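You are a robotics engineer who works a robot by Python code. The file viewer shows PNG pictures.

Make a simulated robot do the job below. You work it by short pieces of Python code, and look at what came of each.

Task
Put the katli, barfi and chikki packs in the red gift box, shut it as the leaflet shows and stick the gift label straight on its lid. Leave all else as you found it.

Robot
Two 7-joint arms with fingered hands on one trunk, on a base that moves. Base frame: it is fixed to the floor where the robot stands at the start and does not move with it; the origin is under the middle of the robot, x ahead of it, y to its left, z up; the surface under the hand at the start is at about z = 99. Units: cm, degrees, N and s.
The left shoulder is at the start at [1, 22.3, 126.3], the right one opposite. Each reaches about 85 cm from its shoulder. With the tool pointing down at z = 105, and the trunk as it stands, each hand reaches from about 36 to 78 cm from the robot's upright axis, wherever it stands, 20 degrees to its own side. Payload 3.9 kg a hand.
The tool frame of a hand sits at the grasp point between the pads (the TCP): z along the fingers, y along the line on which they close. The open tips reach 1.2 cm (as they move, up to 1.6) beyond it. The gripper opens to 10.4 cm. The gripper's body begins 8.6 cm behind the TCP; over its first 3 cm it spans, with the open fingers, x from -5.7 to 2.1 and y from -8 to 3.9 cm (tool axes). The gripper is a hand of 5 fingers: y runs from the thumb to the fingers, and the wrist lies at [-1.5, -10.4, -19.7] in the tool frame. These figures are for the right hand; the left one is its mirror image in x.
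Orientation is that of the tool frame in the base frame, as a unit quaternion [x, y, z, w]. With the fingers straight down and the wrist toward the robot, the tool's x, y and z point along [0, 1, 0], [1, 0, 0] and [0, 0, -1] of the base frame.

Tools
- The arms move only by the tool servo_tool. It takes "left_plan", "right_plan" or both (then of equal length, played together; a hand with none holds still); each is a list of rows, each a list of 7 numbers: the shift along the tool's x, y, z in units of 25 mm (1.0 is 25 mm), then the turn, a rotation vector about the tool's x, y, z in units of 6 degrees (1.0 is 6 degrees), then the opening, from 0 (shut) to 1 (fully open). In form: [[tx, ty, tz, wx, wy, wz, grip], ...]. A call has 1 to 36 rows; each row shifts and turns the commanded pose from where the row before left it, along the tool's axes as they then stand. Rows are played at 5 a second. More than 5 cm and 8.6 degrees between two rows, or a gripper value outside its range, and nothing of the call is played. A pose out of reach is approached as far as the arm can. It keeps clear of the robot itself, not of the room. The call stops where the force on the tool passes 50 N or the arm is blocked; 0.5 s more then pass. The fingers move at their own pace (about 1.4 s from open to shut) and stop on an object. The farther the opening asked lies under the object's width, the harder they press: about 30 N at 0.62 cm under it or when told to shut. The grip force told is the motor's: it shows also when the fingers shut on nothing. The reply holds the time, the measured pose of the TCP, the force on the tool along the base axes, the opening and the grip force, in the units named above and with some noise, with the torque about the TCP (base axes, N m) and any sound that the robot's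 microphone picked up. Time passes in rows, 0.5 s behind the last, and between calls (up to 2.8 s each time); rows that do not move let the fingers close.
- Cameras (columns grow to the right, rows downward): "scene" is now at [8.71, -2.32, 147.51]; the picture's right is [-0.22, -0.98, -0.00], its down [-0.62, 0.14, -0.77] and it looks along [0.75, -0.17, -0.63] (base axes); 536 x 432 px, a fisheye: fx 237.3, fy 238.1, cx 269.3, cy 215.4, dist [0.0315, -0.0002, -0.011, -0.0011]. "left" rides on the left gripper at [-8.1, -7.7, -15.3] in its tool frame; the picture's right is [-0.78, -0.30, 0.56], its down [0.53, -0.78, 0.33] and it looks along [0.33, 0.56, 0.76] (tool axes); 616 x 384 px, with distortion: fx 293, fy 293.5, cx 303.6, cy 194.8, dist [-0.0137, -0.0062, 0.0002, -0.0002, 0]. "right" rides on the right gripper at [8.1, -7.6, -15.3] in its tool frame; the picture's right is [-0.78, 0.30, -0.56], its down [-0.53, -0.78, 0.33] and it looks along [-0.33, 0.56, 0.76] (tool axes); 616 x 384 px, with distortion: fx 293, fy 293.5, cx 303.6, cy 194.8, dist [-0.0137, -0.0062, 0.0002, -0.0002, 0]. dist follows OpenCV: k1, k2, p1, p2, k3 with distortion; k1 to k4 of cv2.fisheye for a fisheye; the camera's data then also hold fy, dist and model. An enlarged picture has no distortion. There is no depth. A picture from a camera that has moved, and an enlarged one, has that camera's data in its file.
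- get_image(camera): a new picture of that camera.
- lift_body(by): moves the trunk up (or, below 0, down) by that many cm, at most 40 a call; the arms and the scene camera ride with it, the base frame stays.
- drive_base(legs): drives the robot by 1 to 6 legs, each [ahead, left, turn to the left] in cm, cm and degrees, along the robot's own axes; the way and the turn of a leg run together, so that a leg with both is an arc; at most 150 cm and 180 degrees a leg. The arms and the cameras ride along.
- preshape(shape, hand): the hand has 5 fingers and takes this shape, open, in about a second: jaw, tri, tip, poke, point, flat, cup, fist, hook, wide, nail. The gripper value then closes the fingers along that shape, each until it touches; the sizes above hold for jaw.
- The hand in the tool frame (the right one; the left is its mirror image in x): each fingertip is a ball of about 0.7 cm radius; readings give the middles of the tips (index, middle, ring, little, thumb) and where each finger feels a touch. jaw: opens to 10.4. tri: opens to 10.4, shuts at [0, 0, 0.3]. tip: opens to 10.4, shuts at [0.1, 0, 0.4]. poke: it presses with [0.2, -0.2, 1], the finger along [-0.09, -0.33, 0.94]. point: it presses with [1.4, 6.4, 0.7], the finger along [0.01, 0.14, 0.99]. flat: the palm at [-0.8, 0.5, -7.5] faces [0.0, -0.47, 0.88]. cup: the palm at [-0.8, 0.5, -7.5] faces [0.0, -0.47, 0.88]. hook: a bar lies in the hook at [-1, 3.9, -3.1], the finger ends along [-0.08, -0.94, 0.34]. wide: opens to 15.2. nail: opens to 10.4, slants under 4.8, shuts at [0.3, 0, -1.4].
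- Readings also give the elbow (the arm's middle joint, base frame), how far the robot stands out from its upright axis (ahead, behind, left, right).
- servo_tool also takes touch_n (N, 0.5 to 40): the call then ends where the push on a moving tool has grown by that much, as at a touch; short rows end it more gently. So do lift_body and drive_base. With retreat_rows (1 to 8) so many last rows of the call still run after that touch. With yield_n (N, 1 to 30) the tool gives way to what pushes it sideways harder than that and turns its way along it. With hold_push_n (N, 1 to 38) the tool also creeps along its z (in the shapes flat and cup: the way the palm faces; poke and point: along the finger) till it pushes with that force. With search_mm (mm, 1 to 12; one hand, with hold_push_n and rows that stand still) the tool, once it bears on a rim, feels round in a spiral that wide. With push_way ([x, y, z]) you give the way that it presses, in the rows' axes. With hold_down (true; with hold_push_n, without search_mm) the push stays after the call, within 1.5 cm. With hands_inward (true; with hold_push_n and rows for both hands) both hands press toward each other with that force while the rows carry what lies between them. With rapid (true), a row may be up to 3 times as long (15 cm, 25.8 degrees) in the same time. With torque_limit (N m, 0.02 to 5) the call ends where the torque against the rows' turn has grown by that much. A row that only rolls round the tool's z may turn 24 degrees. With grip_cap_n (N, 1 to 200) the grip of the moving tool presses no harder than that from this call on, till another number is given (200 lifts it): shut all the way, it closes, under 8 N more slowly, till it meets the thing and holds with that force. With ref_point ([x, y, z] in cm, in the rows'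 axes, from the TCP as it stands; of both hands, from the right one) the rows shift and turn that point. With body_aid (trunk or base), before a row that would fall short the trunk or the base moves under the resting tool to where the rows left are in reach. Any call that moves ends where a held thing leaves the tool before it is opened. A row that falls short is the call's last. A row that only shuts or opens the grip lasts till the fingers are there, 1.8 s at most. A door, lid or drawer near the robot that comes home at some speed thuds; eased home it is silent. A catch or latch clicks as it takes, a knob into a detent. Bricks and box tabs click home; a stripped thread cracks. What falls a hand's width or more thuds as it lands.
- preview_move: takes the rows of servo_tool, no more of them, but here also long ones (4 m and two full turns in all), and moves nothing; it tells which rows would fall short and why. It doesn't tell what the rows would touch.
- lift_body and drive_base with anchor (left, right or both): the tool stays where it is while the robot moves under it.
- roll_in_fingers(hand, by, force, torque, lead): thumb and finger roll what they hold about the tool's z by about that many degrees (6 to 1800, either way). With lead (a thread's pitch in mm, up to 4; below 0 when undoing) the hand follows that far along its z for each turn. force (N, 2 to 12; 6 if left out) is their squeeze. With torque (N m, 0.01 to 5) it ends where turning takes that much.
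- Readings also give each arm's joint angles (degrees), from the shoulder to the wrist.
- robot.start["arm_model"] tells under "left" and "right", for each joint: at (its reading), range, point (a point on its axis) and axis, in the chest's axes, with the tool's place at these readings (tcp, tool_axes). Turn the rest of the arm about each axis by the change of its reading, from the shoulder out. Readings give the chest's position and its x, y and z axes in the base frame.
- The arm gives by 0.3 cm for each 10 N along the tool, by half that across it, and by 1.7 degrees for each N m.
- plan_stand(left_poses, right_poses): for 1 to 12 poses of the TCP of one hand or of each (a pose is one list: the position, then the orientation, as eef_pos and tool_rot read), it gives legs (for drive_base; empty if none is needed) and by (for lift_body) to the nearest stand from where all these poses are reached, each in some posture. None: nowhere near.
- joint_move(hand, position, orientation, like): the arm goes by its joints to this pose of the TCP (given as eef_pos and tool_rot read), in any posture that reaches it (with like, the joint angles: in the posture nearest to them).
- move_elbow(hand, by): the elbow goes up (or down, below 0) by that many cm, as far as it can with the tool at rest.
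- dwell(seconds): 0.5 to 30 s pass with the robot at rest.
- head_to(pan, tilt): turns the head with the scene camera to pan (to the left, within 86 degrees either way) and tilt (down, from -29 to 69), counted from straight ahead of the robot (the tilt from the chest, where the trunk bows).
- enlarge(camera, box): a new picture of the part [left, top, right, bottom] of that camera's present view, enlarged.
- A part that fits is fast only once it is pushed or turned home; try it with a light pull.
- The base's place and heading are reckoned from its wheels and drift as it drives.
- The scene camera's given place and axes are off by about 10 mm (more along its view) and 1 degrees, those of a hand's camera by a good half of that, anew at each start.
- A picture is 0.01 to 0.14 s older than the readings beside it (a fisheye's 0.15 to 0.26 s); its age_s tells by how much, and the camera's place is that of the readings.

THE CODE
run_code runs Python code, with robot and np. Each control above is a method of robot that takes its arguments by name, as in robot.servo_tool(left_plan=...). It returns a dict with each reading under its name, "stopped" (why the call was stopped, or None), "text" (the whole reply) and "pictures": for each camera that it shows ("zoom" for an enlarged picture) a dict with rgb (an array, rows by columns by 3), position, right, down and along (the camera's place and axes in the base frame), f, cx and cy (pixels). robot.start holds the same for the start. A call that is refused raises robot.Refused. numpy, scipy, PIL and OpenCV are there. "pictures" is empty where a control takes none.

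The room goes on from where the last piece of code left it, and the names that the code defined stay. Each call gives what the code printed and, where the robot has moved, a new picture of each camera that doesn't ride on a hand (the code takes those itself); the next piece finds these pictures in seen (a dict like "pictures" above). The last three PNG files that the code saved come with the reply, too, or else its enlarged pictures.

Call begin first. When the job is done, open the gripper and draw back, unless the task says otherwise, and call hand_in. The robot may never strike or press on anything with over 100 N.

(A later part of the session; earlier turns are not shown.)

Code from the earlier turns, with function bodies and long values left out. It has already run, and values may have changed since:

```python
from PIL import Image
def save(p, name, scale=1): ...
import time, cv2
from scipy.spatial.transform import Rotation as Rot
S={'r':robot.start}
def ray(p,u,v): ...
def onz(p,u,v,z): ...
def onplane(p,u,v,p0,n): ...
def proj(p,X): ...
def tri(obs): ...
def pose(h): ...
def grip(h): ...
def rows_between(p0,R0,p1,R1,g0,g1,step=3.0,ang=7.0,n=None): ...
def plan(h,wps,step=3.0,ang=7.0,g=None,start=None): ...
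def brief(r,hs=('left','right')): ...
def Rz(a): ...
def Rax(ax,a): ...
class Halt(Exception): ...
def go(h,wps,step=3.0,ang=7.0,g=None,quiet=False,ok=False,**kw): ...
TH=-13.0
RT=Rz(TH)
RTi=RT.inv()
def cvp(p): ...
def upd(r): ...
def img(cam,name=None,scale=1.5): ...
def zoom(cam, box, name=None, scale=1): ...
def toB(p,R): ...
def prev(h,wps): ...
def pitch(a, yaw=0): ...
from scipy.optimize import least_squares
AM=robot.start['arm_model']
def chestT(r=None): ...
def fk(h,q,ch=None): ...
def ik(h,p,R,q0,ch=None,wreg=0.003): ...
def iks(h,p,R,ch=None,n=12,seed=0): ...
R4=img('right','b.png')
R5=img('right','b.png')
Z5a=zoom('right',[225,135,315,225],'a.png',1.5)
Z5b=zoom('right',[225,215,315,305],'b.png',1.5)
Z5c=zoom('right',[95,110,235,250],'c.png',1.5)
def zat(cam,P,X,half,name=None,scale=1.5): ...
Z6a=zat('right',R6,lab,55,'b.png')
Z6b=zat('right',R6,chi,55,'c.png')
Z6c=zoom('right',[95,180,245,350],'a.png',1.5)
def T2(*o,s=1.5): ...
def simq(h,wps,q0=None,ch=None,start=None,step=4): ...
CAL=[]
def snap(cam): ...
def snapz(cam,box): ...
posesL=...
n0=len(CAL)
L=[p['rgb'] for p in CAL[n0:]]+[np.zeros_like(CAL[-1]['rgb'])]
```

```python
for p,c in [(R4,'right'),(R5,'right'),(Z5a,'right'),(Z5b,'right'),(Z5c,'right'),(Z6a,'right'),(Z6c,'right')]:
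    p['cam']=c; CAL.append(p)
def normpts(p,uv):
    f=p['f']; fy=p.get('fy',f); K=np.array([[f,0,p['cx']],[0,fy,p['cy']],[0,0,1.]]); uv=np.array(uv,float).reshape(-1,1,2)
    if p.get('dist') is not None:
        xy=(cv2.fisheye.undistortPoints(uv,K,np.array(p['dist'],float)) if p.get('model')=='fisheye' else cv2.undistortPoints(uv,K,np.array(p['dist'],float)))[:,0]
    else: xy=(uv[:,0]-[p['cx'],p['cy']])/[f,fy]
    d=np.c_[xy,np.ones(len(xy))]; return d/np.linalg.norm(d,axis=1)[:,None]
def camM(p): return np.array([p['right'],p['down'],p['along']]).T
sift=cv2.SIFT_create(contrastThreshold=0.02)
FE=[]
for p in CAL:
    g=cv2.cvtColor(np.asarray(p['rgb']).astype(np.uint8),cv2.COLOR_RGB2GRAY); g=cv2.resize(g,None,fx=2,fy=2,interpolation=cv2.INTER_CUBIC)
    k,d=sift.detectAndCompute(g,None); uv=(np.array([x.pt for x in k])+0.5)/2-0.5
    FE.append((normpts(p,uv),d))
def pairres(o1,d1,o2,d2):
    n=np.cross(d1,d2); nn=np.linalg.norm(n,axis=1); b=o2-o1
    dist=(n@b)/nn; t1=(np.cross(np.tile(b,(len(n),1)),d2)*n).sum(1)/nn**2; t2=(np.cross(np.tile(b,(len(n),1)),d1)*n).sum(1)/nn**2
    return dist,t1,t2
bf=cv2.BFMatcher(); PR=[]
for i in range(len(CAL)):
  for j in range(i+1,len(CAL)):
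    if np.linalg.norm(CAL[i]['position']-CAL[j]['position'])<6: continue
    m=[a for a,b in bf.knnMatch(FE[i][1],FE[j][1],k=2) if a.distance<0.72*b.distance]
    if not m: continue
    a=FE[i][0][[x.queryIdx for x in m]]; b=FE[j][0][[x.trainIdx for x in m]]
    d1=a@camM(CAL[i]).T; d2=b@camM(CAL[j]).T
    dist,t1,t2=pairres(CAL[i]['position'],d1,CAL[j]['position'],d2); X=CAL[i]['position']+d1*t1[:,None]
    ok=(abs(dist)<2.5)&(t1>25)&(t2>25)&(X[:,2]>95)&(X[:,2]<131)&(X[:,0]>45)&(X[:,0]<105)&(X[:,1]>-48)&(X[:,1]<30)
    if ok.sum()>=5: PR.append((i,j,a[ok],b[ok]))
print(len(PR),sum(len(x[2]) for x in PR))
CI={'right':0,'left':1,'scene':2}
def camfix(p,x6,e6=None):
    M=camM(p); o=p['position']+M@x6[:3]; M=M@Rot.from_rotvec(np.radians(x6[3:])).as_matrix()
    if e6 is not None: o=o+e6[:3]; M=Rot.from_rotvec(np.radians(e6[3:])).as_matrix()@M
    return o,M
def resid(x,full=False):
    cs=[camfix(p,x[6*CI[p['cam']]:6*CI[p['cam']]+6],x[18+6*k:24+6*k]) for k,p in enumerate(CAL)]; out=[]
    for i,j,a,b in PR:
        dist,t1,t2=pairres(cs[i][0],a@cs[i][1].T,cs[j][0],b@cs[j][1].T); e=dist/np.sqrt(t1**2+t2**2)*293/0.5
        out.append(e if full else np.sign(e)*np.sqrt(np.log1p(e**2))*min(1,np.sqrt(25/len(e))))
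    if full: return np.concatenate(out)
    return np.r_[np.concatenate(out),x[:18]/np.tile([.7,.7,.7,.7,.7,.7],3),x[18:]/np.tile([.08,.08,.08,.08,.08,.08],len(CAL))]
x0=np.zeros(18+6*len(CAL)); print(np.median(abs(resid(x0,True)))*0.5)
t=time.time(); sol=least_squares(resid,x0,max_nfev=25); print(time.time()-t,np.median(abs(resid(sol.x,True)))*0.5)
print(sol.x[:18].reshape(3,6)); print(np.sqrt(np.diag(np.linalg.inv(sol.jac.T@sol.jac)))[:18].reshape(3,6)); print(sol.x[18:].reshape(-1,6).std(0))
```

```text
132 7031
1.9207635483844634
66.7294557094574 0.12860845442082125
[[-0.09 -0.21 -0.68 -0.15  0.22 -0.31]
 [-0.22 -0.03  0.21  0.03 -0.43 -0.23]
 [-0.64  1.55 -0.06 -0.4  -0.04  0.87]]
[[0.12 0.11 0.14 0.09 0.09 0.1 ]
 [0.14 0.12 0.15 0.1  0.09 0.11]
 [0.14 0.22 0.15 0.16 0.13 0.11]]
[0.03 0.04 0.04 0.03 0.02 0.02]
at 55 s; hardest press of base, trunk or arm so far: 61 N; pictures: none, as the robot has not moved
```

```python
XC=sol.x[:18].reshape(3,6).copy()
def fix(p,cam,e6=None):
    if p.get('fixed'): return p
    q=dict(p); o,M=camfix(p,XC[CI[cam]],e6); q['position']=o; q['right'],q['down'],q['along']=M.T; q['fixed']=True; return q
C=[fix(p,p['cam'],sol.x[18+6*k:24+6*k]) for k,p in enumerate(CAL)]
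def img(cam,name=None,scale=1.5):
    p=fix(cvp(robot.get_image(camera=cam)['pictures'][cam]),cam)
    if name: save(p,name,scale)
    return p
def zoom(cam, box, name=None, scale=1):
    p=fix(cvp(robot.enlarge(camera=cam,box=[int(round(x)) for x in box])['pictures']['zoom']),cam)
    if name: save(p,name,scale)
    return p
R4,R5,Z5a,Z5b,Z5c,Z6a,Z6c=C[-7:]; Z6b=fix(Z6b,'right'); R6=C[0]
print('label')
for a,b in [((445,155),(366,122)),((621,231),(517,160)),((603,501),(541,423)),((409,434),(377,400))]: print(T2((Z5a,*a),(Z6a,*b)))
print('disp')
for a,b in [((402,81),(321,57)),((662,198),(543,121)),((368,331),(327,308)),((273,408),(231,363)),((388,341),(345,312)),((634,430),(556,349))]: print(T2((Z5a,*a),(Z6a,*b)))
print('chikki')
for a,b in [((386,105),(367,126)),((507,115),(468,110)),((537,452),(538,429)),((408,459),(436,463))]: print(T2((Z5b,*a),(Z6b,*b)))
print('specks',T2((Z5b,104,192),(Z6b,139,265)),T2((Z5b,42,325),(Z6b,102,412)),T2((Z5c,179,278),(Z6c,200,313)))
print('barfi')
for a,b in [((377,57),(363,52)),((615,141),(585,93)),((600,223),(582,173)),((348,145),(347,142))]: print(T2((Z5c,*a),(Z6c,*b)))
print('katli')
for a,b in [((265,238),(283,258)),((406,237),(412,229)),((453,496),(486,482)),((303,514),(351,537))]: print(T2((Z5c,*a),(Z6c,*b)))
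print('right edge',onz(Z5b,567/1.5,560/1.5,98.6),onz(Z5b,600/1.5,30/1.5,98.6),onz(Z5b,585/1.5,560/1.5,98.6))
print('leaflet TL',tri([(C[1],757-616,249),(C[2],1508-1232,210),(C[4],780-616,494-384),(C[5],1425-1232,507-384),(C[10],934-616,132),(C[6],23,97)]))
print('leaflet BL',tri([(C[4],710-616,661-384),(C[5],1285-1232,642-384),(C[10],1117-616,283),(C[6],58,451),(C[7],255,408)]))
print('leaflet TR',tri([(C[6],470,56),(R5,546/1.5,495/1.5)]),'BR',onz(C[6],472,372,98.8))
print('foot',onz(C[7],189,256,99),onz(C[7],189,256,99.5))
```

```text
label
(array([ 97.78, -33.12, 106.67]), [0.02, 0.02])
(array([ 97.8 , -40.74, 106.74]), [0.0, 0.0])
(array([ 86.45, -40.82, 106.56]), [0.02, 0.02])
(array([ 86.38, -33.12, 106.63]), [0.01, 0.01])
disp
(array([100.37, -31.2 , 106.43]), [0.01, 0.01])
(array([100.21, -42.57, 106.65]), [0.02, 0.02])
(array([ 89.67, -31.21, 106.47]), [0.04, 0.04])
(array([ 89.87, -31.14,  99.27]), [0.02, 0.02])
(array([ 89.68, -32.05, 106.35]), [0.02, 0.02])
(array([ 89.52, -41.78, 106.81]), [0.02, 0.02])
chikki
(array([ 82.79, -36.21, 100.07]), [0.13, 0.13])
(array([ 83.7 , -41.  , 100.28]), [0.11, 0.11])
(array([ 72.05, -43.52, 100.02]), [0.1, 0.1])
(array([ 71.1 , -38.8 ,  99.79]), [0.03, 0.03])
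specks (array([ 77.76, -27.42,  98.69]), [0.1, 0.1]) (array([ 73.25, -26.41,  98.52]), [0.1, 0.1]) (array([84.36, -3.94, 99.29]), [0.0, 0.0])
barfi
(array([ 98.52,  -7.52, 100.43]), [0.0, 0.0])
(array([ 98.98, -19.33, 100.96]), [0.0, 0.0])
(array([ 94.13, -19.86, 100.25]), [0.04, 0.04])
(array([93.56, -7.85, 99.67]), [0.05, 0.05])
katli
(array([ 86.76,  -6.35, 100.74]), [0.05, 0.05])
(array([ 89.02, -11.48, 100.92]), [0.01, 0.01])
(array([ 77.43, -16.82, 100.56]), [0.02, 0.02])
(array([ 75.11, -11.52, 100.61]), [0.05, 0.05])
right edge [ 69.08 -46.    98.6 ] [ 89.35 -45.95  98.6 ] [ 69.18 -46.74  98.6 ]
leaflet TL (array([ 64.13,   0.2 , 125.42]), [0.03, 0.06, 0.11, 0.06, 0.06, 0.1])
leaflet BL (array([49.34,  0.88, 99.24]), [0.16, 0.23, 0.32, 0.04, 0.14])
leaflet TR (array([ 61.54, -42.55, 124.95]), [0.2, 0.2]) BR [ 46.63 -41.56  98.8 ]
foot [68.42 -0.26 99.  ] [67.94 -0.05 99.5 ]
at 55 s; hardest press of base, trunk or arm so far: 61 N; pictures: none, as the robot has not moved
```

```python
print('table front edge',[onz(C[4],u-616,v-384,99) for u,v in [(620,714),(800,730)]],[onz(C[6],u,v,99) for u,v in [(180,534),(534,419)]])
for w in [[([46,45,128],pitch(5,-80)),([38,50,122],pitch(10,-125))],[([46,40,128],pitch(0,-60)),([44,42,122],pitch(-25,-70))]]:
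    prev('left',w)
    for q,e,pp,RR in simq('left',w,step=12)[::2]: print(np.round(q),round(e,2),pp,fk('left',q)[2][3])
```

```text
table front edge [array([40.98,  8.36, 99.  ]), array([ 41.02, -15.3 ,  99.  ])] [array([40.34, -5.06, 99.  ]), array([ 40.9, -41.5,  99. ])]
every row is in reach
[117.  23. -65. 106.  94. -93.  55.] 0.0 [ 47.5   20.83 134.64] [ 41.32  55.35 140.96]
[105.  42. -55. 115. 103. -89.  29.] 0.0 [ 46.9   30.5  131.99] [ 38.43  65.08 133.78]
[ 91.  58. -46. 114. 118. -89.  -5.] 0.0 [ 46.3   40.17 129.33] [ 32.59  71.41 128.02]
[ 82.  66. -41. 110. 130. -95. -31.] 0.0 [ 44.4  46.  126.8] [ 28.68  73.74 125.51]
[  75.   68.  -39.  110.  139. -101.  -48.] 0.0 [ 41.2  48.  124.4] [ 27.16  74.38 124.18]
[  69.   70.  -38.  111.  146. -109.  -63.] 0.0 [ 38.  50. 122.] [ 26.08  74.75 123.18]
every row is in reach
[116.  24. -65. 108.  95. -94.  55.] 0.0 [ 47.35  21.99 133.98] [ 41.14  56.27 140.56]
[103.  48. -55. 118. 105. -90.  26.] 0.0 [ 46.45  34.   129.99] [ 36.41  67.59 132.54]
[ 97.  56. -54. 118. 112. -95.   6.] 0.0 [ 45.33  40.67 126.  ] [ 33.38  70.7  129.59]
[  97.   50.  -61.  118.  111. -105.    4.] 0.0 [ 44.  42. 122.] [ 35.98  68.58 129.76]
at 55 s; hardest press of base, trunk or arm so far: 61 N; pictures: scene
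```

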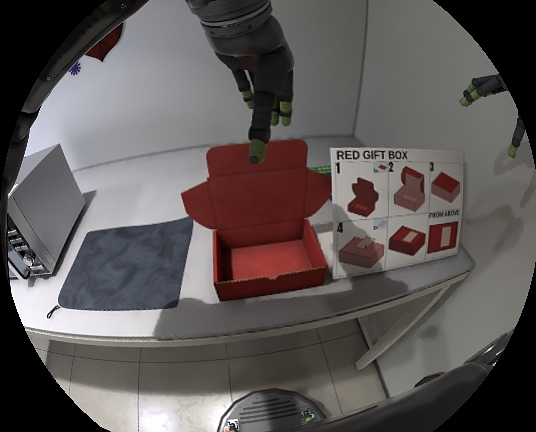

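```python
go('left',[([46,45,128],pitch(5,-80))],quiet=True); B1=img('left','b.png')
go('left',[([42,48,124],pitch(8,-115))]); B2=img('left','a.png')
```

```text
stopped=None t=60.1
 left pos [ 41.84  47.93 124.11] F [ 0.85 -0.11 -0.8 ] M [-0.01 -0.03 -0.01] w 10.34 gf 0.0 elbow [ 29.  73. 124.] q [  75.   65.  -40.  107.  140. -105.  -54.]
  > left joints allow a turn about the tool's z of: [100.0, -250.0]
  > hardest press of base, trunk or arm so far: 61 N
  > stops so far: 2
at 60 s; hardest press of base, trunk or arm so far: 61 N; pictures: scene, b.png, a.png
```

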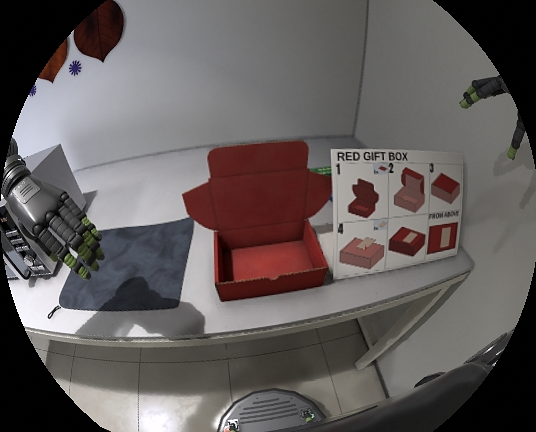

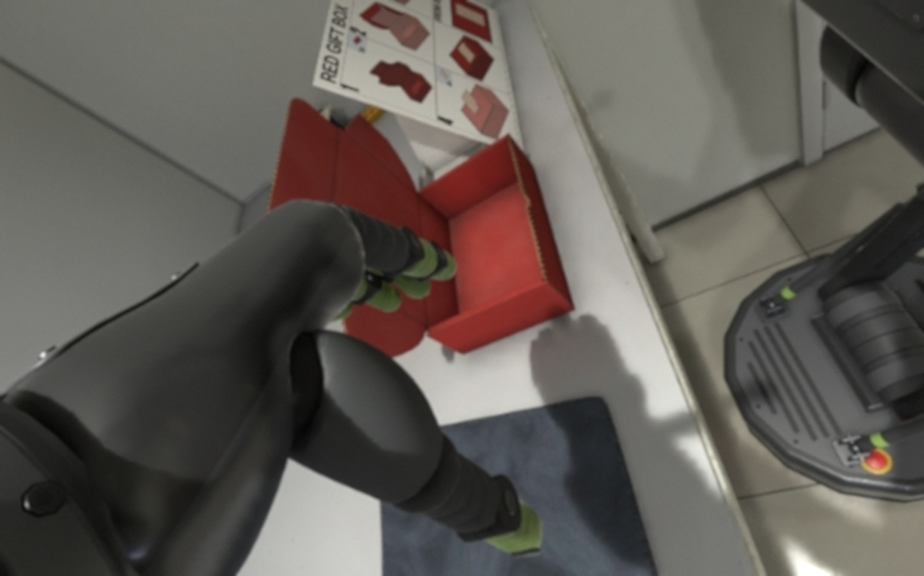

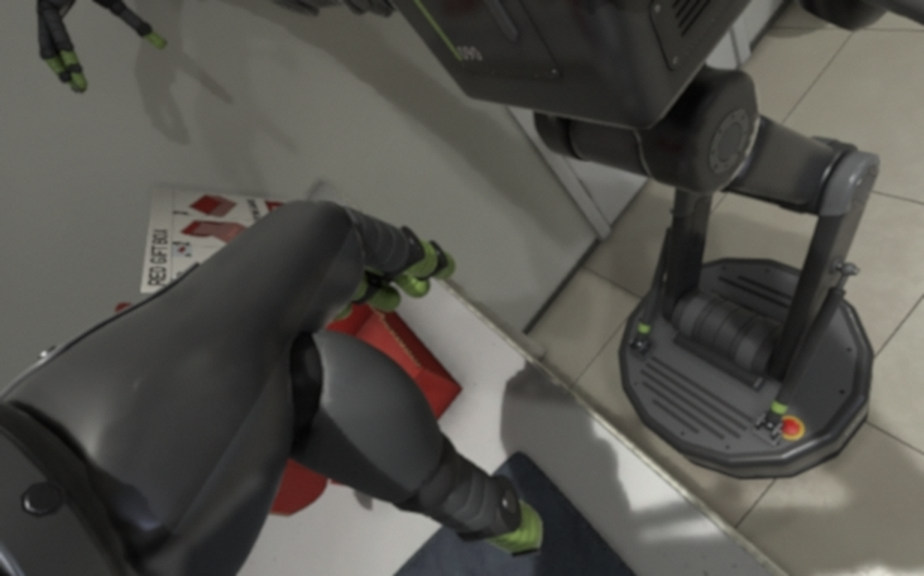

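```python
def sym(p,uv1,uv2,bm=21.8):
    o,d1=ray(p,uv1[0]/1.5,uv1[1]/1.5); _,d2=ray(p,uv2[0]/1.5,uv2[1]/1.5)
    o2=o*[1,-1,1]+[0,2*bm,0]; d2=d2*[1,-1,1]
    A=np.c_[d1,-d2]; t=np.linalg.lstsq(A,o2-o,rcond=None)[0]; return o+d1*t[0], np.linalg.norm(A@t-(o2-o))
print('chest bottom front',sym(B2,(468,97),(645,127)))
print('waist front',sym(B2,(540,138),(700,175)),sym(B2,(553,130),(728,140)))
print('waist tri',tri([(B1,828/1.5,70/1.5),(B2,540/1.5,138/1.5)]))
print('base',onz(B2,640/1.5,410/1.5,18),onz(B1,726/1.5,370/1.5,18))
print('leg foot',onz(B1,657/1.5,262/1.5,0),onz(B2,543/1.5,360/1.5,0))
print(S['r']['base'],S['r']['chest'])
```

```text
chest bottom front (array([ 19.87,   8.21, 110.48]), np.float64(0.28796449760745707))
waist front (array([15.62,  9.32, 97.93]), np.float64(0.4904365133157652)) (array([13.23,  9.19, 96.82]), np.float64(2.9147208574275787))
waist tri (array([ 20.6 ,  20.74, 106.98]), [0.25, 0.25])
base [36.91 12.63 18.  ] [37.94 14.36 18.  ]
leg foot [ 43.13 -33.11   0.  ] [ 43.67 -32.44   0.  ]
[13.58 21.83  0.3 ] [ 10.49  21.86 126.55]
at 60 s; hardest press of base, trunk or arm so far: 61 N; pictures: none, as the robot has not moved
```

```python
go('left',[([46,45,128],pitch(5,-80)),([47,38,130],pitch(5,-55))],quiet=True)
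upd(robot.dwell(seconds=0.5))
LB=img('left'); LBz=zat('left',LB,[60,14,112],135,'a.png',2)
SBz=zoom('scene',[175,130,350,305],'b.png',2)
```

```text
at 63 s; hardest press of base, trunk or arm so far: 61 N; pictures: scene, a.png, b.png
```

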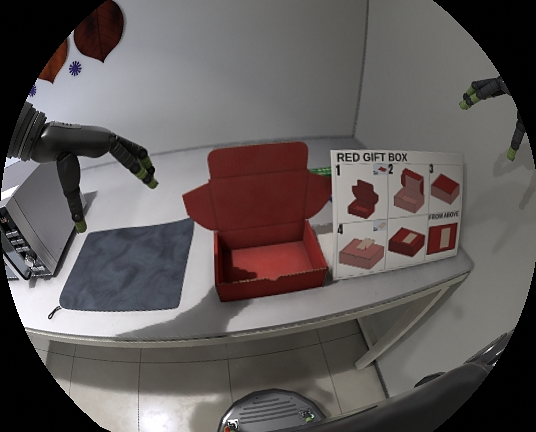

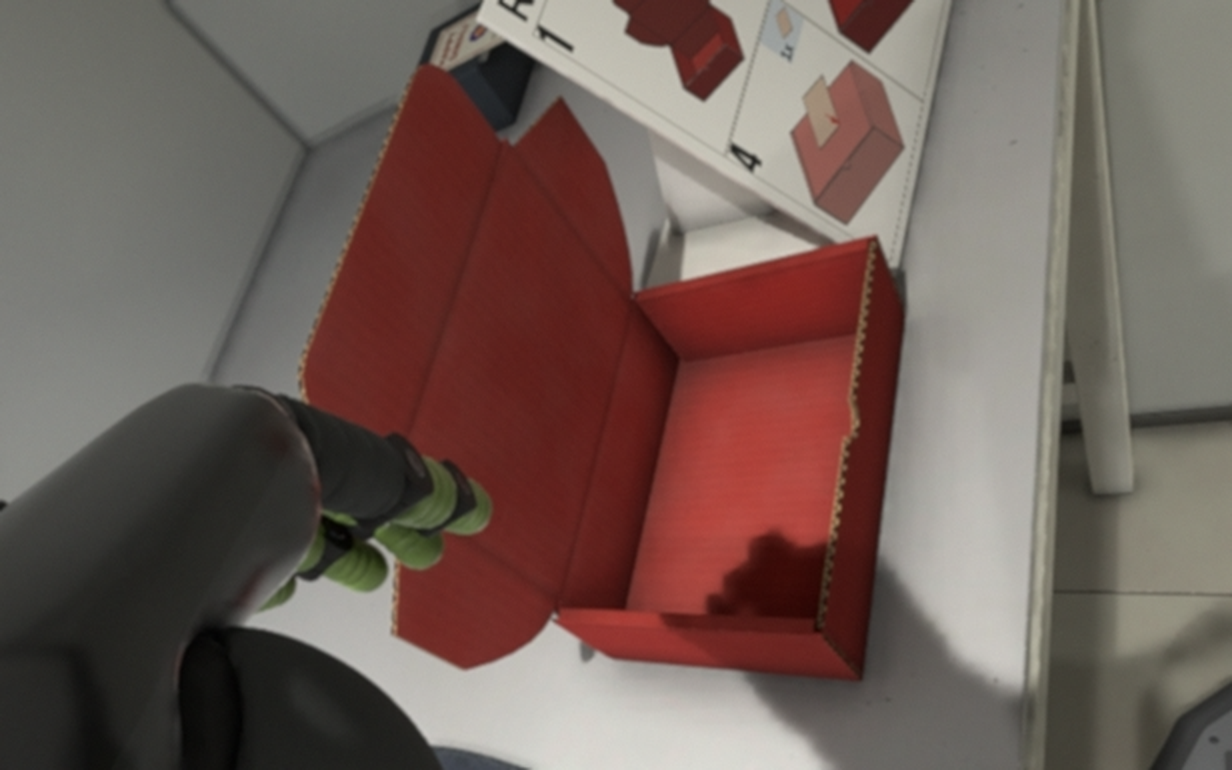

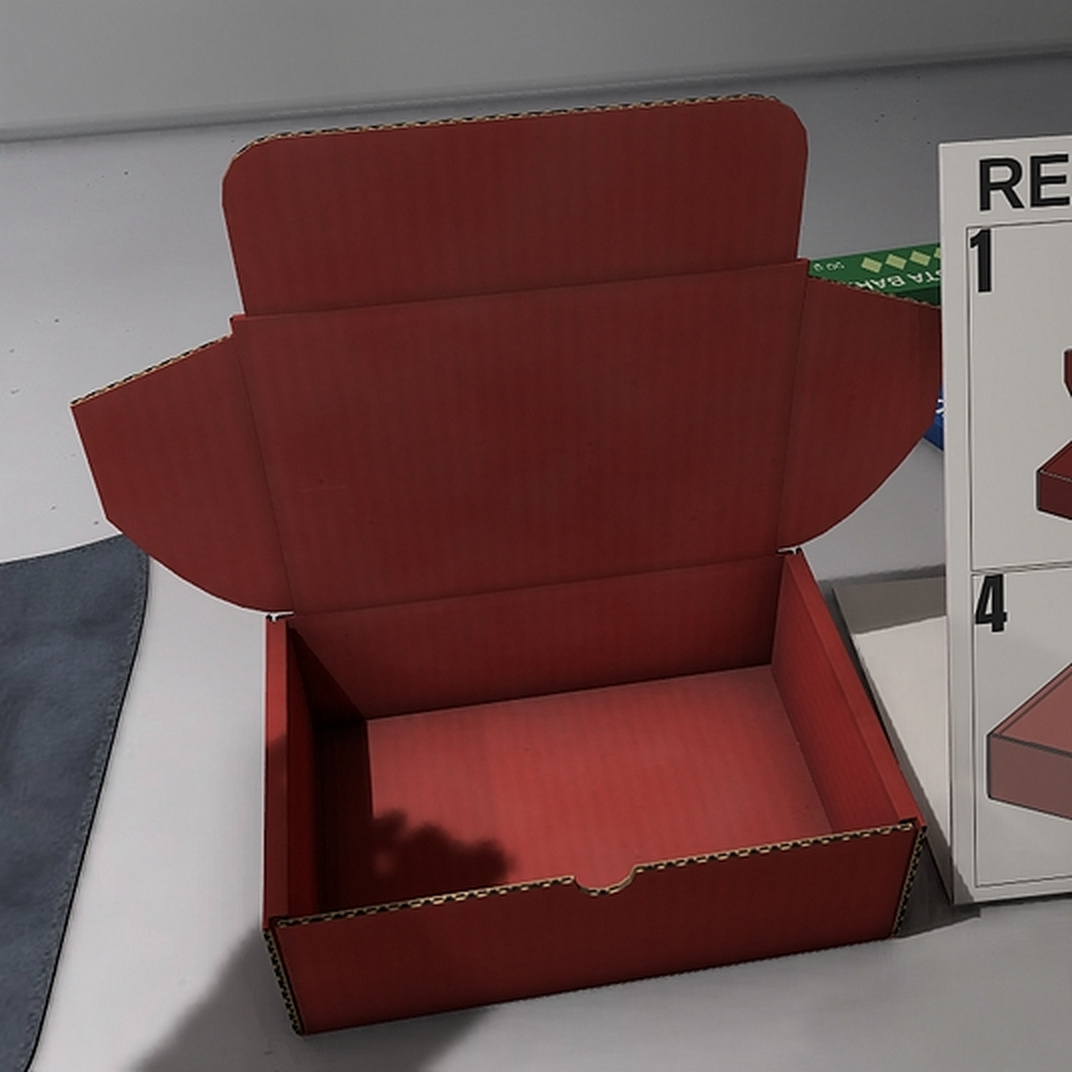

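```python
pts=dict(FLbot=((861,680),(302,1035)),FRbot=((904,309),(896,935)),FRtop=((877,236),(926,826)),FLtop_in=((819,628),(275,924)),BLtop=((557,615),(268,617)),BRtop=((637,292),(801,550)),
 floorBR=((679,359),(771,664)),lidR=((506,140),(808,260)),Rflap_root=((514,146),(808,276)),Ltip=((392,633),(71,404)),Ltip2=((467,669),(105,518)),hingeL=((559,598),(294,612)),hingeR=((632,302),(779,553)))
for k,(a,b) in pts.items(): print(k,T2((LBz,*a),(SBz,*b),s=2))
print('Rtip',tri([(LBz,562/2,98/2),(C[9],381,112)]),tri([(LBz,562/2,98/2),(B1,360/1.5,114/1.5),(C[9],381,112)]))
print('flap top R',tri([(LBz,420/2,68/2),(SBz,765/2,96/2)]),'flap top L',tri([(LBz,303/2,365/2),(SBz,262/2,136/2)]))
```

```text
FLbot (array([48.7 , 27.61, 98.65]), [0.02, 0.02])
FRbot (array([48.3 ,  3.87, 99.41]), [0.11, 0.11])
FRtop (array([ 48.39,   3.71, 106.14]), [0.06, 0.06])
FLtop_in (array([ 48.64,  27.4 , 106.3 ]), [0.0, 0.0])
BLtop (array([ 63.42,  27.53, 106.94]), [0.01, 0.01])
BRtop (array([ 63.7 ,   3.74, 106.37]), [0.08, 0.08])
floorBR (array([63.53,  4.59, 99.4 ]), [0.05, 0.05])
lidR (array([ 63.83,   4.88, 121.29]), [0.07, 0.07])
Rflap_root (array([ 63.63,   4.88, 120.73]), [0.04, 0.04])
Ltip (array([ 63.97,  32.81, 118.47]), [0.03, 0.03])
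Ltip2 (array([ 63.57,  32.83, 113.2 ]), [0.03, 0.03])
hingeL (array([ 63.62,  26.44, 106.86]), [0.0, 0.0])
hingeR (array([ 63.69,   4.77, 106.51]), [0.02, 0.02])
Rtip (array([ 63.43,  -1.12, 118.38]), [0.04, 0.04]) (array([ 63.52,  -1.31, 118.19]), [0.12, 0.15, 0.03])
flap top R (array([ 63.44,   7.23, 128.08]), [0.08, 0.08]) flap top L (array([ 63.68,  24.26, 128.12]), [0.07, 0.07])
at 63 s; hardest press of base, trunk or arm so far: 61 N; pictures: none, as the robot has not moved
```

```python
_M={h:(np.array(AM[h]['point']),np.array(AM[h]['axis'])/np.linalg.norm(AM[h]['axis'],axis=1)[:,None],np.array(AM[h]['at']),np.array(AM[h]['tcp']),Rot.from_matrix(np.array(AM[h]['tool_axes']).T).as_matrix()) for h in AM}
def fkm(h,q,ch):
    P,A,at,tcp,TA=_M[h]; c,CA=ch; R=CA.copy(); t=np.array(c,float); pts=np.zeros((7,3)); axs=np.zeros((7,3))
    Rs=Rot.from_rotvec(A*np.radians(np.array(q)-at)[:,None]).as_matrix()
    for i in range(7):
        pts[i]=R@P[i]+t; axs[i]=R@A[i]; R=R@Rs[i]; t=pts[i]-R@P[i]
    return R@tcp+t,R@TA,pts,axs
def ik(h,p,R,q0,ch=None,wreg=None,it=40):
    ch=ch or chestT(); rg=np.array(AM[h]['range']); lo=rg[:,0]+2; hi=rg[:,1]-2; q=np.clip(np.array(q0,float),lo,hi); Rm=R.as_matrix()
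    for k in range(it):
        t,Rt,pts,axs=fkm(h,q,ch); e=np.r_[p-t,Rot.from_matrix(Rm@Rt.T).as_rotvec()*25]
        if np.linalg.norm(e)<0.02: break
        J=np.r_[np.cross(axs,t-pts).T,axs.T*25]; free=np.ones(7,bool)
        for _ in range(3):
            Jf=J*free; dq=np.degrees(Jf.T@np.linalg.solve(Jf@Jf.T+1.0*np.eye(6),e))
            bad=((q<=lo)&(dq<0))|((q>=hi)&(dq>0))
            if not bad.any(): break
            free&=~bad
        dq*=min(1,15/max(abs(dq).max(),1e-9)); q=np.clip(q+dq,lo,hi)
    return q,np.linalg.norm(e)
def chest_at(a,b,hd,z=126.4):
    R=Rz(hd).as_matrix(); return np.array([a,b,0])+R@np.array([-2.9,0,z]),R
def dplate(X,o,u,v):
    lu,lv=np.linalg.norm(u),np.linalg.norm(v); d=X-o
    s=np.clip(d@u/lu**2,0,1); t=np.clip(d@v/lv**2,0,1); return np.linalg.norm(d-s[:,None]*u-t[:,None]*v,axis=1)
def dbox(X,lo,hi): return np.linalg.norm(np.maximum(np.maximum(np.array(lo)-X,X-np.array(hi)),0),axis=1)
OB={'leaflet':lambda X:dplate(X,np.array([49.3,0.9,99.2]),np.array([-2.6,-42.8,0]),np.array([14.8,-0.9,26.2]))-0.4,
    'easel':lambda X:dbox(X,[55,-42,99],[68.5,0,101]),
    'lid':lambda X:np.minimum(dbox(X,[63.3,4.8,106],[64,26.5,128.1]),dbox(X,[63.3,-1.3,106],[64,33,120.7])),
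    'wall':lambda X:X[:,1]+46.5,'disp':lambda X:dbox(X,[86.4,-42.6,99],[100.4,-31.2,106.7]),
    'table':lambda X:dbox(X,[41,-46,90],[132,200,99]),'mw':lambda X:dbox(X,[55,80,99],[100,135,128])}
def spheres(h,q,ch):
    t,R,P,axs=fkm(h,q,ch); m=np.array([1,1,1.]) if h=='right' else np.array([-1,1,1.]); out=[]
    for s in np.linspace(0,1,5): out.append(('upper',P[1]+(P[3]-P[1])*s,6.5))
    for s in np.linspace(0.15,0.9,8): out.append(('fore',P[3]+(P[5]-P[3])*s,5.0))
    for s in (-2,2): out.append(('wrist',P[5]+axs[5]*s,4.8))
    out+= [('hand',P[6],4.8),('hand',t+R@(m*[-1.7,-4,-11]),4.6),('cam',t+R@(m*[8.1,-7.6,-15.3]),3.2),('palm',t+R@(m*[-1.7,1,-7.5]),4.2)]
    return out
def clear(h,q,ch=None,skip=()):
    sp=spheres(h,q,ch or chestT()); X=np.array([s[1] for s in sp]); r=np.array([s[2] for s in sp]); best=(99,'','')
    for k,f in OB.items():
        if k in skip: continue
        d=f(X)-r; i=d.argmin()
        if d[i]<best[0]: best=(round(float(d[i]),1),k,sp[i][0])
    return best
def sols(h,p,R,ch,n=25,seed=0):
    rng=np.random.default_rng(seed); rg=np.array(AM[h]['range']); out=[]
    for i in range(n):
        q,e=ik(h,np.array(p,float),R,rng.uniform(rg[:,0],rg[:,1]),ch,it=60)
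        if e<0.1: out.append((clear(h,q,ch),q))
    return sorted(out,key=lambda x:-x[0][0])
GR={'katli':[([82.1,-11.5,100.4],y) for y in (-66,114)],'barfi':[([96.3,-13.6,100.4],2)],'chikki':[([77.4,-39.9,100.4],y) for y in (-78,102)]}
t=time.time()
for base in [(28,15,0),(28,5,0),(27,8,25),(27,0,25)]:
    ch=chest_at(*base); print('base',base)
    for k,L in GR.items():
        for p,y in L:
            s=sols('right',p,pitch(0,y),ch)
            print('  ',k,y,len(s),(s[0][0],np.round(s[0][1]),np.round(fkm('right',s[0][1],ch)[2][3])) if s else None)
print(time.time()-t)
```

```text
base (28, 15, 0)
   katli -66 6 ((-0.7, 'leaflet', 'fore'), array([ 113.,   24., -139.,   88.,  -98.,   74.,  -52.]), array([ 58., -19., 137.]))
   katli 114 11 ((-1.4, 'leaflet', 'upper'), array([ 100.,    2.,  145.,   40., -119.,  -96., -143.]), array([ 61.,  -9., 130.]))
   barfi 2 15 ((0.4, 'leaflet', 'fore'), array([105.,  -7., 144.,  54.,  75.,  32., 128.]), array([ 61.,  -4., 133.]))
   chikki -78 13 ((0.1, 'leaflet', 'fore'), array([ 117.,    7.,  145.,   81.,  -10.,   20., -111.]), array([ 59., -12., 140.]))
   chikki 102 0 None
base (28, 5, 0)
   katli -66 6 ((0.4, 'leaflet', 'fore'), array([ 113.,    8., -141.,   82.,  -87.,   73.,  -47.]), array([ 60., -20., 138.]))
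   katli 114 12 ((-0.4, 'leaflet', 'fore'), array([ 102.,  -10.,  145.,   48., -113.,  -91., -139.]), array([ 61., -12., 132.]))
   barfi 2 15 ((0.8, 'leaflet', 'fore'), array([ 105.,   15., -145.,   57.,  110.,  -28.,   39.]), array([ 60., -24., 133.]))
   chikki -78 14 ((0.2, 'leaflet', 'fore'), array([ 118.,   -9.,  145.,   91.,   -0.,   19., -108.]), array([ 59., -13., 140.]))
   chikki 102 11 ((-9.3, 'wall', 'wrist'), array([  96.,   22.,  137.,   31., -116., -103., -146.]), array([ 59., -31., 128.]))
base (27, 8, 25)
   katli -66 14 ((3.7, 'leaflet', 'fore'), array([-49., 145.,  15., 107.,  88., -67., 146.]), array([ 65., -19., 143.]))
   katli 114 16 ((4.7, 'leaflet', 'upper'), array([ 118.,   17.,  145.,   78., -126.,  -79., -155.]), array([ 67., -10., 140.]))
   barfi 2 15 ((4.7, 'table', 'palm'), array([119.,   9., 145.,  85., -82., -22., -84.]), array([ 66.,  -5., 141.]))
   chikki -78 14 ((1.1, 'wall', 'palm'), array([126.,  20., 129., 106., -24.,   5., -94.]), array([ 65., -12., 143.]))
   chikki 102 16 ((-8.8, 'wall', 'wrist'), array([  96.,   44.,  111.,   52., -103., -109., -168.]), array([ 68., -24., 128.]))
base (27, 0, 25)
   katli -66 8 ((3.3, 'leaflet', 'upper'), array([-62., 145.,  36., 101.,  87., -82., 148.]), array([ 67., -25., 138.]))
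   katli 114 13 ((4.6, 'leaflet', 'upper'), array([ 116.,    6.,  145.,   80., -117.,  -79., -151.]), array([ 66., -11., 139.]))
   barfi 2 15 ((4.7, 'table', 'palm'), array([116.,  -2., 145.,  85., -83., -21., -72.]), array([ 64.,  -7., 140.]))
   chikki -78 15 ((1.1, 'wall', 'palm'), array([124.,   8., 134., 112., -20.,   7., -88.]), array([ 64., -13., 144.]))
   chikki 102 18 ((-8.7, 'wall', 'wrist'), array([ 92.,  27., 104.,  71.,  87., 113.,   7.]), array([ 70., -22., 127.]))
16.600316286087036
at 63 s; hardest press of base, trunk or arm so far: 61 N; pictures: none, as the robot has not moved
```

```python
def clear(h,q,ch=None,skip=(),nopalm=True):
    sp=spheres(h,q,ch or chestT())
    if nopalm: sp=[s for s in sp if s[0]!='palm']
    X=np.array([s[1] for s in sp]); r=np.array([s[2] for s in sp]); best=(99,'','')
    for k,f in OB.items():
        if k in skip: continue
        d=f(X)-r; i=d.argmin()
        if d[i]<best[0]: best=(round(float(d[i]),1),k,sp[i][0])
    return best
def marg(h,q):
    rg=np.array(AM[h]['range']); return float(np.minimum(q-rg[:,0],rg[:,1]-q).min())
def pathscore(h,q,p,R,wps,ch,skip=('table',)):
    o=simq(h,wps,q0=q,ch=ch,start=(np.array(p,float),R),step=6)
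    c=min([clear(h,q,ch,skip)]+[clear(h,x[0],ch,skip) for x in o]); m=min([marg(h,q)]+[marg(h,x[0]) for x in o]); e=max(x[1] for x in o)
    return c,round(m),round(e,1),o[-1][0]
t=time.time()
for base in [(26,8,25),(26,8,40),(26,0,40),(26,4,55)]:
    ch=chest_at(*base,z=127.5); print('base',base)
    for k,(p,y) in dict(katli=([82.1,-11.5,100.4],-66),katli2=([82.1,-11.5,100.4],114),barfi=([96.3,-13.6,100.4],2),chikki=([77.4,-39.9,100.4],-78)).items():
        R=pitch(0,y); s=[x for x in sols('right',p,R,ch,n=30) if x[0][0]>0]; res=[]
        for c,q in s:
            res.append((pathscore('right',q,p,R,[([p[0],p[1],133],R)],ch),q))
        res=[x for x in res if x[0][2]<0.3]; res.sort(key=lambda x:-min(x[0][0][0],5)-0.2*min(x[0][1],12))
        for x in res[:2]: print('  ',k,x[0][:3],np.round(x[1]),np.round(x[0][3]))
print(time.time()-t)
```

```text
base (26, 8, 25)
   katli ((3.6, 'leaflet', 'fore'), 2, np.float64(0.0)) [-52. 145.  15. 104.  88. -66. 145.] [ -21.  145.   27.   87.  105. -101.  109.]
   katli ((3.6, 'leaflet', 'fore'), 2, np.float64(0.0)) [-52. 145.  15. 104.  88. -66. 145.] [ -21.  145.   27.   87.  105. -101.  109.]
   katli2 ((4.8, 'leaflet', 'upper'), 2, np.float64(0.0)) [ 115.   18.  145.   74. -125.  -80. -154.] [ 142.   14.  136.   54. -134. -113. -127.]
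   katli2 ((4.8, 'leaflet', 'upper'), 2, np.float64(0.0)) [115.  18. 145.  74.  55.  80.  26.] [142.  14. 136.  54.  46. 113.  53.]
   barfi ((5.7, 'leaflet', 'upper'), 9, np.float64(0.0)) [ -55.  136.    8.   81.  -93.   18. -115.] [ -29.  138.   22.   63.  -60.   61. -157.]
   barfi ((4.2, 'leaflet', 'upper'), 13, np.float64(0.0)) [110.   2. 134.  81. -76. -33. -78.] [ 132.   -2.  111.   63. -114.  -63.  -36.]
   chikki ((3.1, 'leaflet', 'fore'), 19, np.float64(0.0)) [ 119.   17.  128.  103.   35.    7. -149.] [ 142.    1.   99.   86.   21.   52. -152.]
   chikki ((3.1, 'leaflet', 'fore'), 11, np.float64(0.0)) [ 119.   17.  127.  103. -138.   -7.   25.] [ 139.    1.   96.   86. -153.  -54.   24.]
base (26, 8, 40)
   katli ((4.8, 'leaflet', 'fore'), 2, np.float64(0.0)) [-38. 145. -15. 116. -91.  51. -27.] [  3. 145.  -3.  99. -70.  96. -71.]
   katli ((3.4, 'lid', 'fore'), 2, np.float64(0.0)) [127.   3. 145. 116. 132. -15. 129.] [168.  -3. 141.  99. 152. -62.  80.]
   katli2 ((6.2, 'leaflet', 'upper'), 4, np.float64(0.0)) [ 137.   44.  143.   86. -149.  -65. -149.] [ 161.   24.  129.   68. -151. -105. -127.]
   katli2 ((6.3, 'leaflet', 'upper'), 3, np.float64(0.0)) [138.  44. 144.  86.  30.  64.  32.] [162.  24. 130.  68.  28. 105.  54.]
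   barfi ((5.8, 'leaflet', 'upper'), 13, np.float64(0.0)) [ 122.   23.  134.   94.  -68.  -28. -101.] [ 142.    7.  106.   76. -121.  -57.  -43.]
   barfi ((6.7, 'leaflet', 'upper'), 5, np.float64(0.0)) [132.  32. 142.  94. 114.  15.  64.] [145.   7. 109.  77.  54.  55. 138.]
   chikki ((4.5, 'leaflet', 'fore'), 18, np.float64(0.0)) [ 133.   37.  115.  109.   24.   -2. -147.] [ 152.   10.   86.   92.   14.   47. -154.]
   chikki ((4.5, 'leaflet', 'fore'), 10, np.float64(0.0)) [ 132.   36.  115.  109.    6.   -2. -129.] [ 160.   10.   94.   92.   -3.   46. -141.]
base (26, 0, 40)
   katli ((5.3, 'leaflet', 'fore'), 2, np.float64(0.0)) [-45. 145.   3. 112. -86.  63. -25.] [-10. 145.  14.  95. -69. 103. -62.]
   katli ((3.2, 'leaflet', 'upper'), 2, np.float64(0.0)) [-52. 124.  24. 111.  81. -85. 154.] [ -14.  136.   26.   95.  104. -113.  121.]
   katli2 ((5.3, 'leaflet', 'upper'), 5, np.float64(0.0)) [121.  21. 136.  90.  62.  76.  20.] [148.  10. 119.  72.  50. 110.  48.]
   katli2 ((6.0, 'leaflet', 'upper'), 3, np.float64(0.0)) [ 127.   28.  144.   90. -130.  -67. -154.] [ 154.   14.  129.   72. -139. -104. -126.]
   barfi ((5.4, 'leaflet', 'upper'), 13, np.float64(0.0)) [116.   9. 134.  95. -64. -28. -90.] [ 139.   -2.  109.   78. -121.  -56.  -35.]
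   barfi ((6.2, 'leaflet', 'upper'), 7, np.float64(0.0)) [121.  14. 139.  95. 116.  22.  83.] [142.  -1. 113.  78.  55.  54. 147.]
   chikki ((4.5, 'leaflet', 'fore'), 21, np.float64(0.0)) [ 127.   24.  122.  117.   26.   -2. -138.] [ 149.   -1.   92.  100.   12.   49. -147.]
   chikki ((4.5, 'leaflet', 'fore'), 21, np.float64(0.0)) [ 127.   24.  122.  117.   32.   -2. -144.] [ 146.   -1.   89.  100.   17.   49. -151.]
base (26, 4, 55)
   katli ((5.4, 'leaflet', 'wrist'), 2, np.float64(0.0)) [-31. 145. -34. 124. -92.  42. -19.] [ 20. 145. -18. 107. -72. 103. -66.]
   katli ((2.8, 'lid', 'fore'), 9, np.float64(0.0)) [122.   6. 131. 124.   1.   5. -94.] [ 161.  -11.  114.  107.  -11.   57. -115.]
   katli2 ((5.4, 'leaflet', 'upper'), 2, np.float64(0.0)) [ 158.   51.  120.   95. -151.  -60. -152.] [ 168.   21.  107.   78. -148. -105. -134.]
   katli2 ((5.4, 'leaflet', 'upper'), 2, np.float64(0.0)) [161.  52. 120.  95.  26.  59.  31.] [168.  21. 106.  78.  32. 105.  46.]
   barfi ((5.0, 'leaflet', 'upper'), 17, np.float64(0.0)) [ 134.   35.  123.  103.  -58.  -27. -117.] [ 150.   10.   94.   86. -124.  -54.  -47.]
   barfi ((6.0, 'leaflet', 'upper'), 2, np.float64(0.0)) [ -24.  133.  -53.  103.  -24.  -11. -170.] [  18.  145.  -40.   86.  -52.   52. -157.]
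   chikki ((4.9, 'leaflet', 'wrist'), 11, np.float64(0.0)) [ 151.   47.   95.  115.   18.   -9. -146.] [ 159.   13.   72.   98.    8.   43. -154.]
   chikki ((5.0, 'leaflet', 'upper'), 2, np.float64(0.0)) [ 146.   47.   96.  115.   -5.   -8. -121.] [ 168.   10.   78.   98.   -9.   43. -141.]
17.887852907180786
at 63 s; hardest press of base, trunk or arm so far: 61 N; pictures: none, as the robot has not moved
```

```python
# --- leaflet map
Xs=[]
for i,j,a,b in PR:
    d1=a@camM(C[i]).T; d2=b@camM(C[j]).T
    if np.linalg.norm(C[i]['position']-C[j]['position'])<20: continue
    dist,t1,t2=pairres(C[i]['position'],d1,C[j]['position'],d2); X=C[i]['position']+d1*t1[:,None]; Xs.append(X[abs(dist)<0.1])
Xs=np.vstack(Xs); Y=Xs[(OB['leaflet'](Xs)<0.6)]
for _ in range(4):
    c0=Y.mean(0); n0=np.linalg.svd(Y-c0)[2][2]; d=(Y-c0)@n0; Y=Y[abs(d)<2.5*d.std()]
print(len(Y),c0,n0,d.std())
MAPX=[];MAPD=[]
for k in (4,5,6,7,10):
    d=FE[k][0]@camM(C[k]).T; o=C[k]['position']; X=o+d*(((c0-o)@n0)/(d@n0))[:,None]; ok=OB['leaflet'](X)<0.0
    MAPX.append(X[ok]); MAPD.append(FE[k][1][ok])
OFF=np.zeros(3)
def locate(p,verbose=True):
    g=cv2.cvtColor(np.asarray(p['rgb']).astype(np.uint8),cv2.COLOR_RGB2GRAY); g=cv2.resize(g,None,fx=2,fy=2,interpolation=cv2.INTER_CUBIC)
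    k,d=sift.detectAndCompute(g,None); dn=normpts(p,(np.array([x.pt for x in k])+0.5)/2-0.5)@camM(p).T; A=[];B=[]
    for X,D in zip(MAPX,MAPD):
        for a,b in bf.knnMatch(d,D,k=2):
            if a.distance<0.72*b.distance: A.append(dn[a.queryIdx]); B.append(X[a.trainIdx])
    A=np.array(A);B=np.array(B); o=p['position']
    def res(x,A,B):
        v=Rz(-x[2]).apply(B-o-[x[0],x[1],x[3]]); return (v/np.linalg.norm(v,axis=1)[:,None]-A).ravel()*300
    ok=np.linalg.norm(res([0,0,0,0],A,B).reshape(-1,3),axis=1)<35; A=A[ok];B=B[ok]; x=np.zeros(4)
    for fs in (5,1,0.4): x=least_squares(res,x,args=(A,B),loss='cauchy',f_scale=fs).x
    e=np.linalg.norm(res(x,A,B).reshape(-1,3),axis=1)
    if verbose: print('locate: n',len(e),'inl',(e<1).sum(),'med',round(np.median(e),2),'dx,dy,dhead,dz',x)
    return x,o,(e<1).sum()
s=img('scene'); locate(zat('scene',s,[56,-20,112],70,scale=1)); locate(img('right')); locate(LB)
t=time.time(); out=[]
for base in [(a,b,hd) for a in (18,26) for b in (2,12,20) for hd in (25,40)]:
    ch=chest_at(*base,z=127.5)
    for y in (-66,114):
        p=[82.1,-11.5,100.4]; R=pitch(0,y)
        for c,q in [x for x in sols('right',p,R,ch,n=20) if x[0][0]>1.5][:8]:
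            ps=pathscore('right',q,p,R,[([p[0],p[1],133],R)],ch)
            if ps[2]<0.3: out.append((min(ps[0][0],5)+0.2*min(ps[1],12),base,y,ps[:3],np.round(q),np.round(ps[3])))
for x in sorted(out,key=lambda x:-x[0])[:12]: print(x[1:])
print(time.time()-t)
```

```text
2357 [ 60.68  -8.55 120.94] [-0.86  0.06  0.5 ] 0.060790449388071544
locate: n 863 inl 680 med 0.13 dx,dy,dhead,dz [ 0.    0.04 -0.01 -0.03]
locate: n 496 inl 478 med 0.18 dx,dy,dhead,dz [-0.04  0.1  -0.02 -0.02]
locate: n 32 inl 29 med 0.5 dx,dy,dhead,dz [ 0.49  0.06 -0.66 -0.07]
((26, 12, 40), 114, ((6.2, 'leaflet', 'upper'), 6, np.float64(0.0)), array([ 139.,   47.,  139.,   83., -151.,  -68., -151.]), array([ 161.,   27.,  124.,   64., -151., -109., -131.]))
((26, 20, 40), -66, ((4.0, 'lid', 'fore'), 9, np.float64(0.0)), array([ 124.,   14.,  130.,  116., -138.,    1.,   27.]), array([ 142.,   -8.,   95.,   99., -155.,  -52.,   24.]))
((26, 2, 40), 114, ((6.0, 'leaflet', 'upper'), 3, np.float64(0.0)), array([130.,  32., 144.,  89.,  46.,  66.,  27.]), array([156.,  16., 129.,  72.,  39., 104.,  54.]))
((26, 20, 40), -66, ((4.0, 'lid', 'fore'), 8, np.float64(0.0)), array([ 124.,   14.,  130.,  116.,   52.,   -1., -163.]), array([ 137.,   -8.,   90.,   99.,   31.,   54., -161.]))
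((18, 2, 40), 114, ((5.5, 'leaflet', 'fore'), 2, np.float64(0.0)), array([ -59.,  139.,  -24.,   64., -144.,  -74., -138.]), array([ -33.,  145.,  -25.,   40., -157., -108., -108.]))
((18, 2, 40), 114, ((5.5, 'leaflet', 'fore'), 2, np.float64(0.0)), array([ -59.,  139.,  -23.,   64., -145.,  -73., -138.]), array([ -33.,  145.,  -25.,   40., -157., -108., -108.]))
((18, 2, 40), 114, ((5.5, 'leaflet', 'fore'), 2, np.float64(0.0)), array([ -59.,  139.,  -24.,   64., -145.,  -74., -138.]), array([ -33.,  145.,  -25.,   40., -157., -108., -108.]))
((18, 2, 40), 114, ((5.1, 'leaflet', 'fore'), 2, np.float64(0.0)), array([ -56.,  131.,  -12.,   64., -162.,  -69., -129.]), array([ -33.,  144.,  -22.,   40., -160., -108., -108.]))
((18, 2, 40), 114, ((5.0, 'leaflet', 'upper'), 2, np.float64(0.0)), array([ 115.,   33.,  145.,   64., -129.,  -80., -145.]), array([ 142.,   29.,  135.,   40., -138., -113., -116.]))
((26, 2, 40), 114, ((6.1, 'leaflet', 'upper'), 2, np.float64(0.0)), array([ 130.,   33.,  145.,   89., -135.,  -65., -152.]), array([ 156.,   16.,  130.,   72., -142., -104., -126.]))
((26, 12, 40), 114, ((6.1, 'leaflet', 'upper'), 2, np.float64(0.0)), array([152.,  58., 145.,  83.,   8.,  64.,  44.]), array([168.,  32., 134.,  64.,  19., 105.,  57.]))
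((26, 2, 25), 114, ((4.9, 'leaflet', 'upper'), 2, np.float64(0.0)), array([ 114.,    9.,  145.,   76., -118.,  -80., -152.]), array([ 140.,    7.,  135.,   57., -127., -112., -124.]))
16.571714162826538
at 63 s; hardest press of base, trunk or arm so far: 61 N; pictures: 133_zoom.png
```

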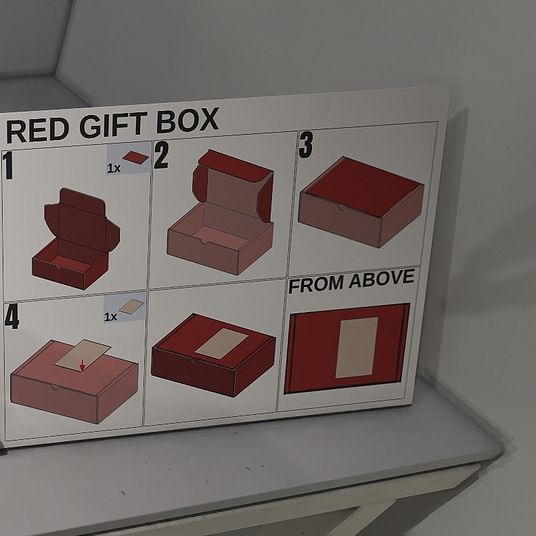

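```python
def cvp(p):
    q=dict(p)
    for k in ('position','right','down','along'): q[k]=RTi.apply(np.array(p[k],float))
    q['position']=q['position']+OFF
    return q
def upd(r):
    r=dict(r)
    if 'left_eef_pos' in r:
        S['raw']=dict(r)
        for h in ('left','right'):
            for k in ('_eef_pos','_contact_force','_moment','_elbow'):
                r[h+k]=RTi.apply(np.array(r[h+k],float))+(OFF if k in ('_eef_pos','_elbow') else 0)
            r[h+'_tool_rot']=(RTi*Rot.from_quat(r[h+'_tool_rot'])).as_quat()
        x,y,hd=r['robot x, y, heading']; r['base']=np.array([*(RTi.apply([x,y,0])+OFF)[:2],hd-TH])
        r['chest']=RTi.apply(np.array(r['chest position'],float))+OFF
        S['r']=r
    return r
def toB(p,R): return [float(x) for x in RT.apply(np.array(p,float)-OFF)],[float(x) for x in (RT*R).as_quat()]
def reloc(apply=True):
    global TH,RT,RTi,OFF
    upd(robot.dwell(seconds=0.5)); s=img('scene'); X=np.array([56,-20,113.]); d=X-s['position']
    az=np.degrees(np.arctan2(d[1],d[0]))-S['r']['base'][2]; old=list(S['r']['head pan, tilt'])
    if abs(az-old[0])>18:
        upd(robot.head_to(pan=float(np.clip(az,-85,85)),tilt=35)); upd(robot.dwell(seconds=0.5)); s=img('scene')
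    half=int(np.clip(237*21/np.linalg.norm(d),45,100))
    x,o,n=locate(zat('scene',s,X,half,scale=1))
    if apply and n>40:
        dR=Rz(x[2]); OFF=dR.apply(OFF-o)+o+[x[0],x[1],0]; OFF[2]=0; TH-=x[2]; RT=Rz(TH); RTi=RT.inv(); upd(S['raw'])
    print('base',S['r']['base'])
def drive(a=None,b=None,hd=None,turn_first=False,**kw):
    a0,b0,h0=S['r']['base']; legs=[]
    dh=0 if hd is None else hd-h0; v=np.array([0 if a is None else a-a0,0 if b is None else b-b0,0])
    v=Rz(-(h0+(dh if turn_first else 0))).apply(v); tl=[float(v[0]),float(v[1]),0.]; rl=[0.,0.,float(dh)]
    for l in ([rl,tl] if turn_first else [tl,rl]):
        if np.abs(l).max()>0.3: legs.append(l)
    if not legs: return
    r=upd(robot.drive_base(legs=legs,**kw)); print('drive',r['stopped'],r['base'])
    if r['stopped']: brief(r); raise Halt(r['stopped'])
    return r
upd(robot.dwell(seconds=0.5))
go('left',[([42,48,128],pitch(10,-25))],quiet=True)
drive(-10,30,40)
r=upd(robot.lift_body(by=1.2)); brief(r); print(r['chest'],r['trunk travel left (down, up)'])
ch=chestT(); pT=np.array([44,-1.5,136.]); RTt=pitch(0,-45)
q1,e=ik('right',pT,RTt,[142,-8,95,99,-155,-52,24]); print(q1,e)
q0=np.array(r['right_joint angles'])
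for s in np.linspace(0,1,11):
    q=q0+(q1-q0)*s; t_,R_,P_,_=fkm('right',q,ch); print(t_,P_[3],clear('right',q,ch))
```

```text
drive None [-10.72  30.42  39.2 ]
stopped=None t=69.7
 left pos [ -4.77  68.52 128.85] F [ 0.05  0.22 -0.2 ] M [-0.02  0.01  0.  ] w 10.34 gf 0.1 elbow [-41.  77. 128.] q [ 73.  82. -20. 137. 103. -87.  33.]
 right pos [ 39.33  16.59 140.92] F [-0.88 -0.61  1.  ] M [ 0.01  0.04 -0.01] w 10.40 gf 0.0 elbow [ 26. -11. 129.] q [ -0.  90.  64. 105. 108. -93.   6.]
  > right hand out of reach, approached as far as the arm can: row 1
  > hardest press of base, trunk or arm so far: 61 N
  > stops so far: 2
[-13.    28.5  127.49] [-39.1, 0.0]
[ 156.09   -8.5   100.53  100.91 -157.06  -46.6     3.61] 0.0006311836181584274
[ 39.21  16.79 140.94] [ 25.36 -11.09 129.16] (27.5, 'table', 'upper')
[ 45.14   5.99 148.83] [ 25.93 -10.37 123.95] (22.6, 'table', 'upper')
[ 47.22  -8.91 151.96] [ 28.02  -7.2  119.83] (18.0, 'table', 'upper')
[ 47.24 -22.78 147.12] [ 31.06  -2.09 117.93] (14.9, 'table', 'upper')
[ 47.67 -30.3  136.02] [ 34.16   4.18 118.92] (14.6, 'table', 'upper')
[ 49.44 -29.22 123.9 ] [ 36.32  10.69 122.91] (16.5, 'leaflet', 'hand')
[ 51.51 -21.45 115.88] [ 36.63  16.55 129.42] (11.6, 'leaflet', 'hand')
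[ 52.25 -11.52 114.22] [ 34.42  21.07 137.43] (10.1, 'leaflet', 'hand')
[ 50.96  -3.77 118.15] [ 29.45  23.86 145.64] (12.0, 'lid', 'cam')
[ 48.08  -0.47 125.83] [ 21.96  24.91 152.66] (17.0, 'lid', 'cam')
[ 44.   -1.5 136. ] [ 12.63  24.58 157.32] (25.8, 'lid', 'hand')
at 70 s; hardest press of base, trunk or arm so far: 61 N; pictures: scene
```

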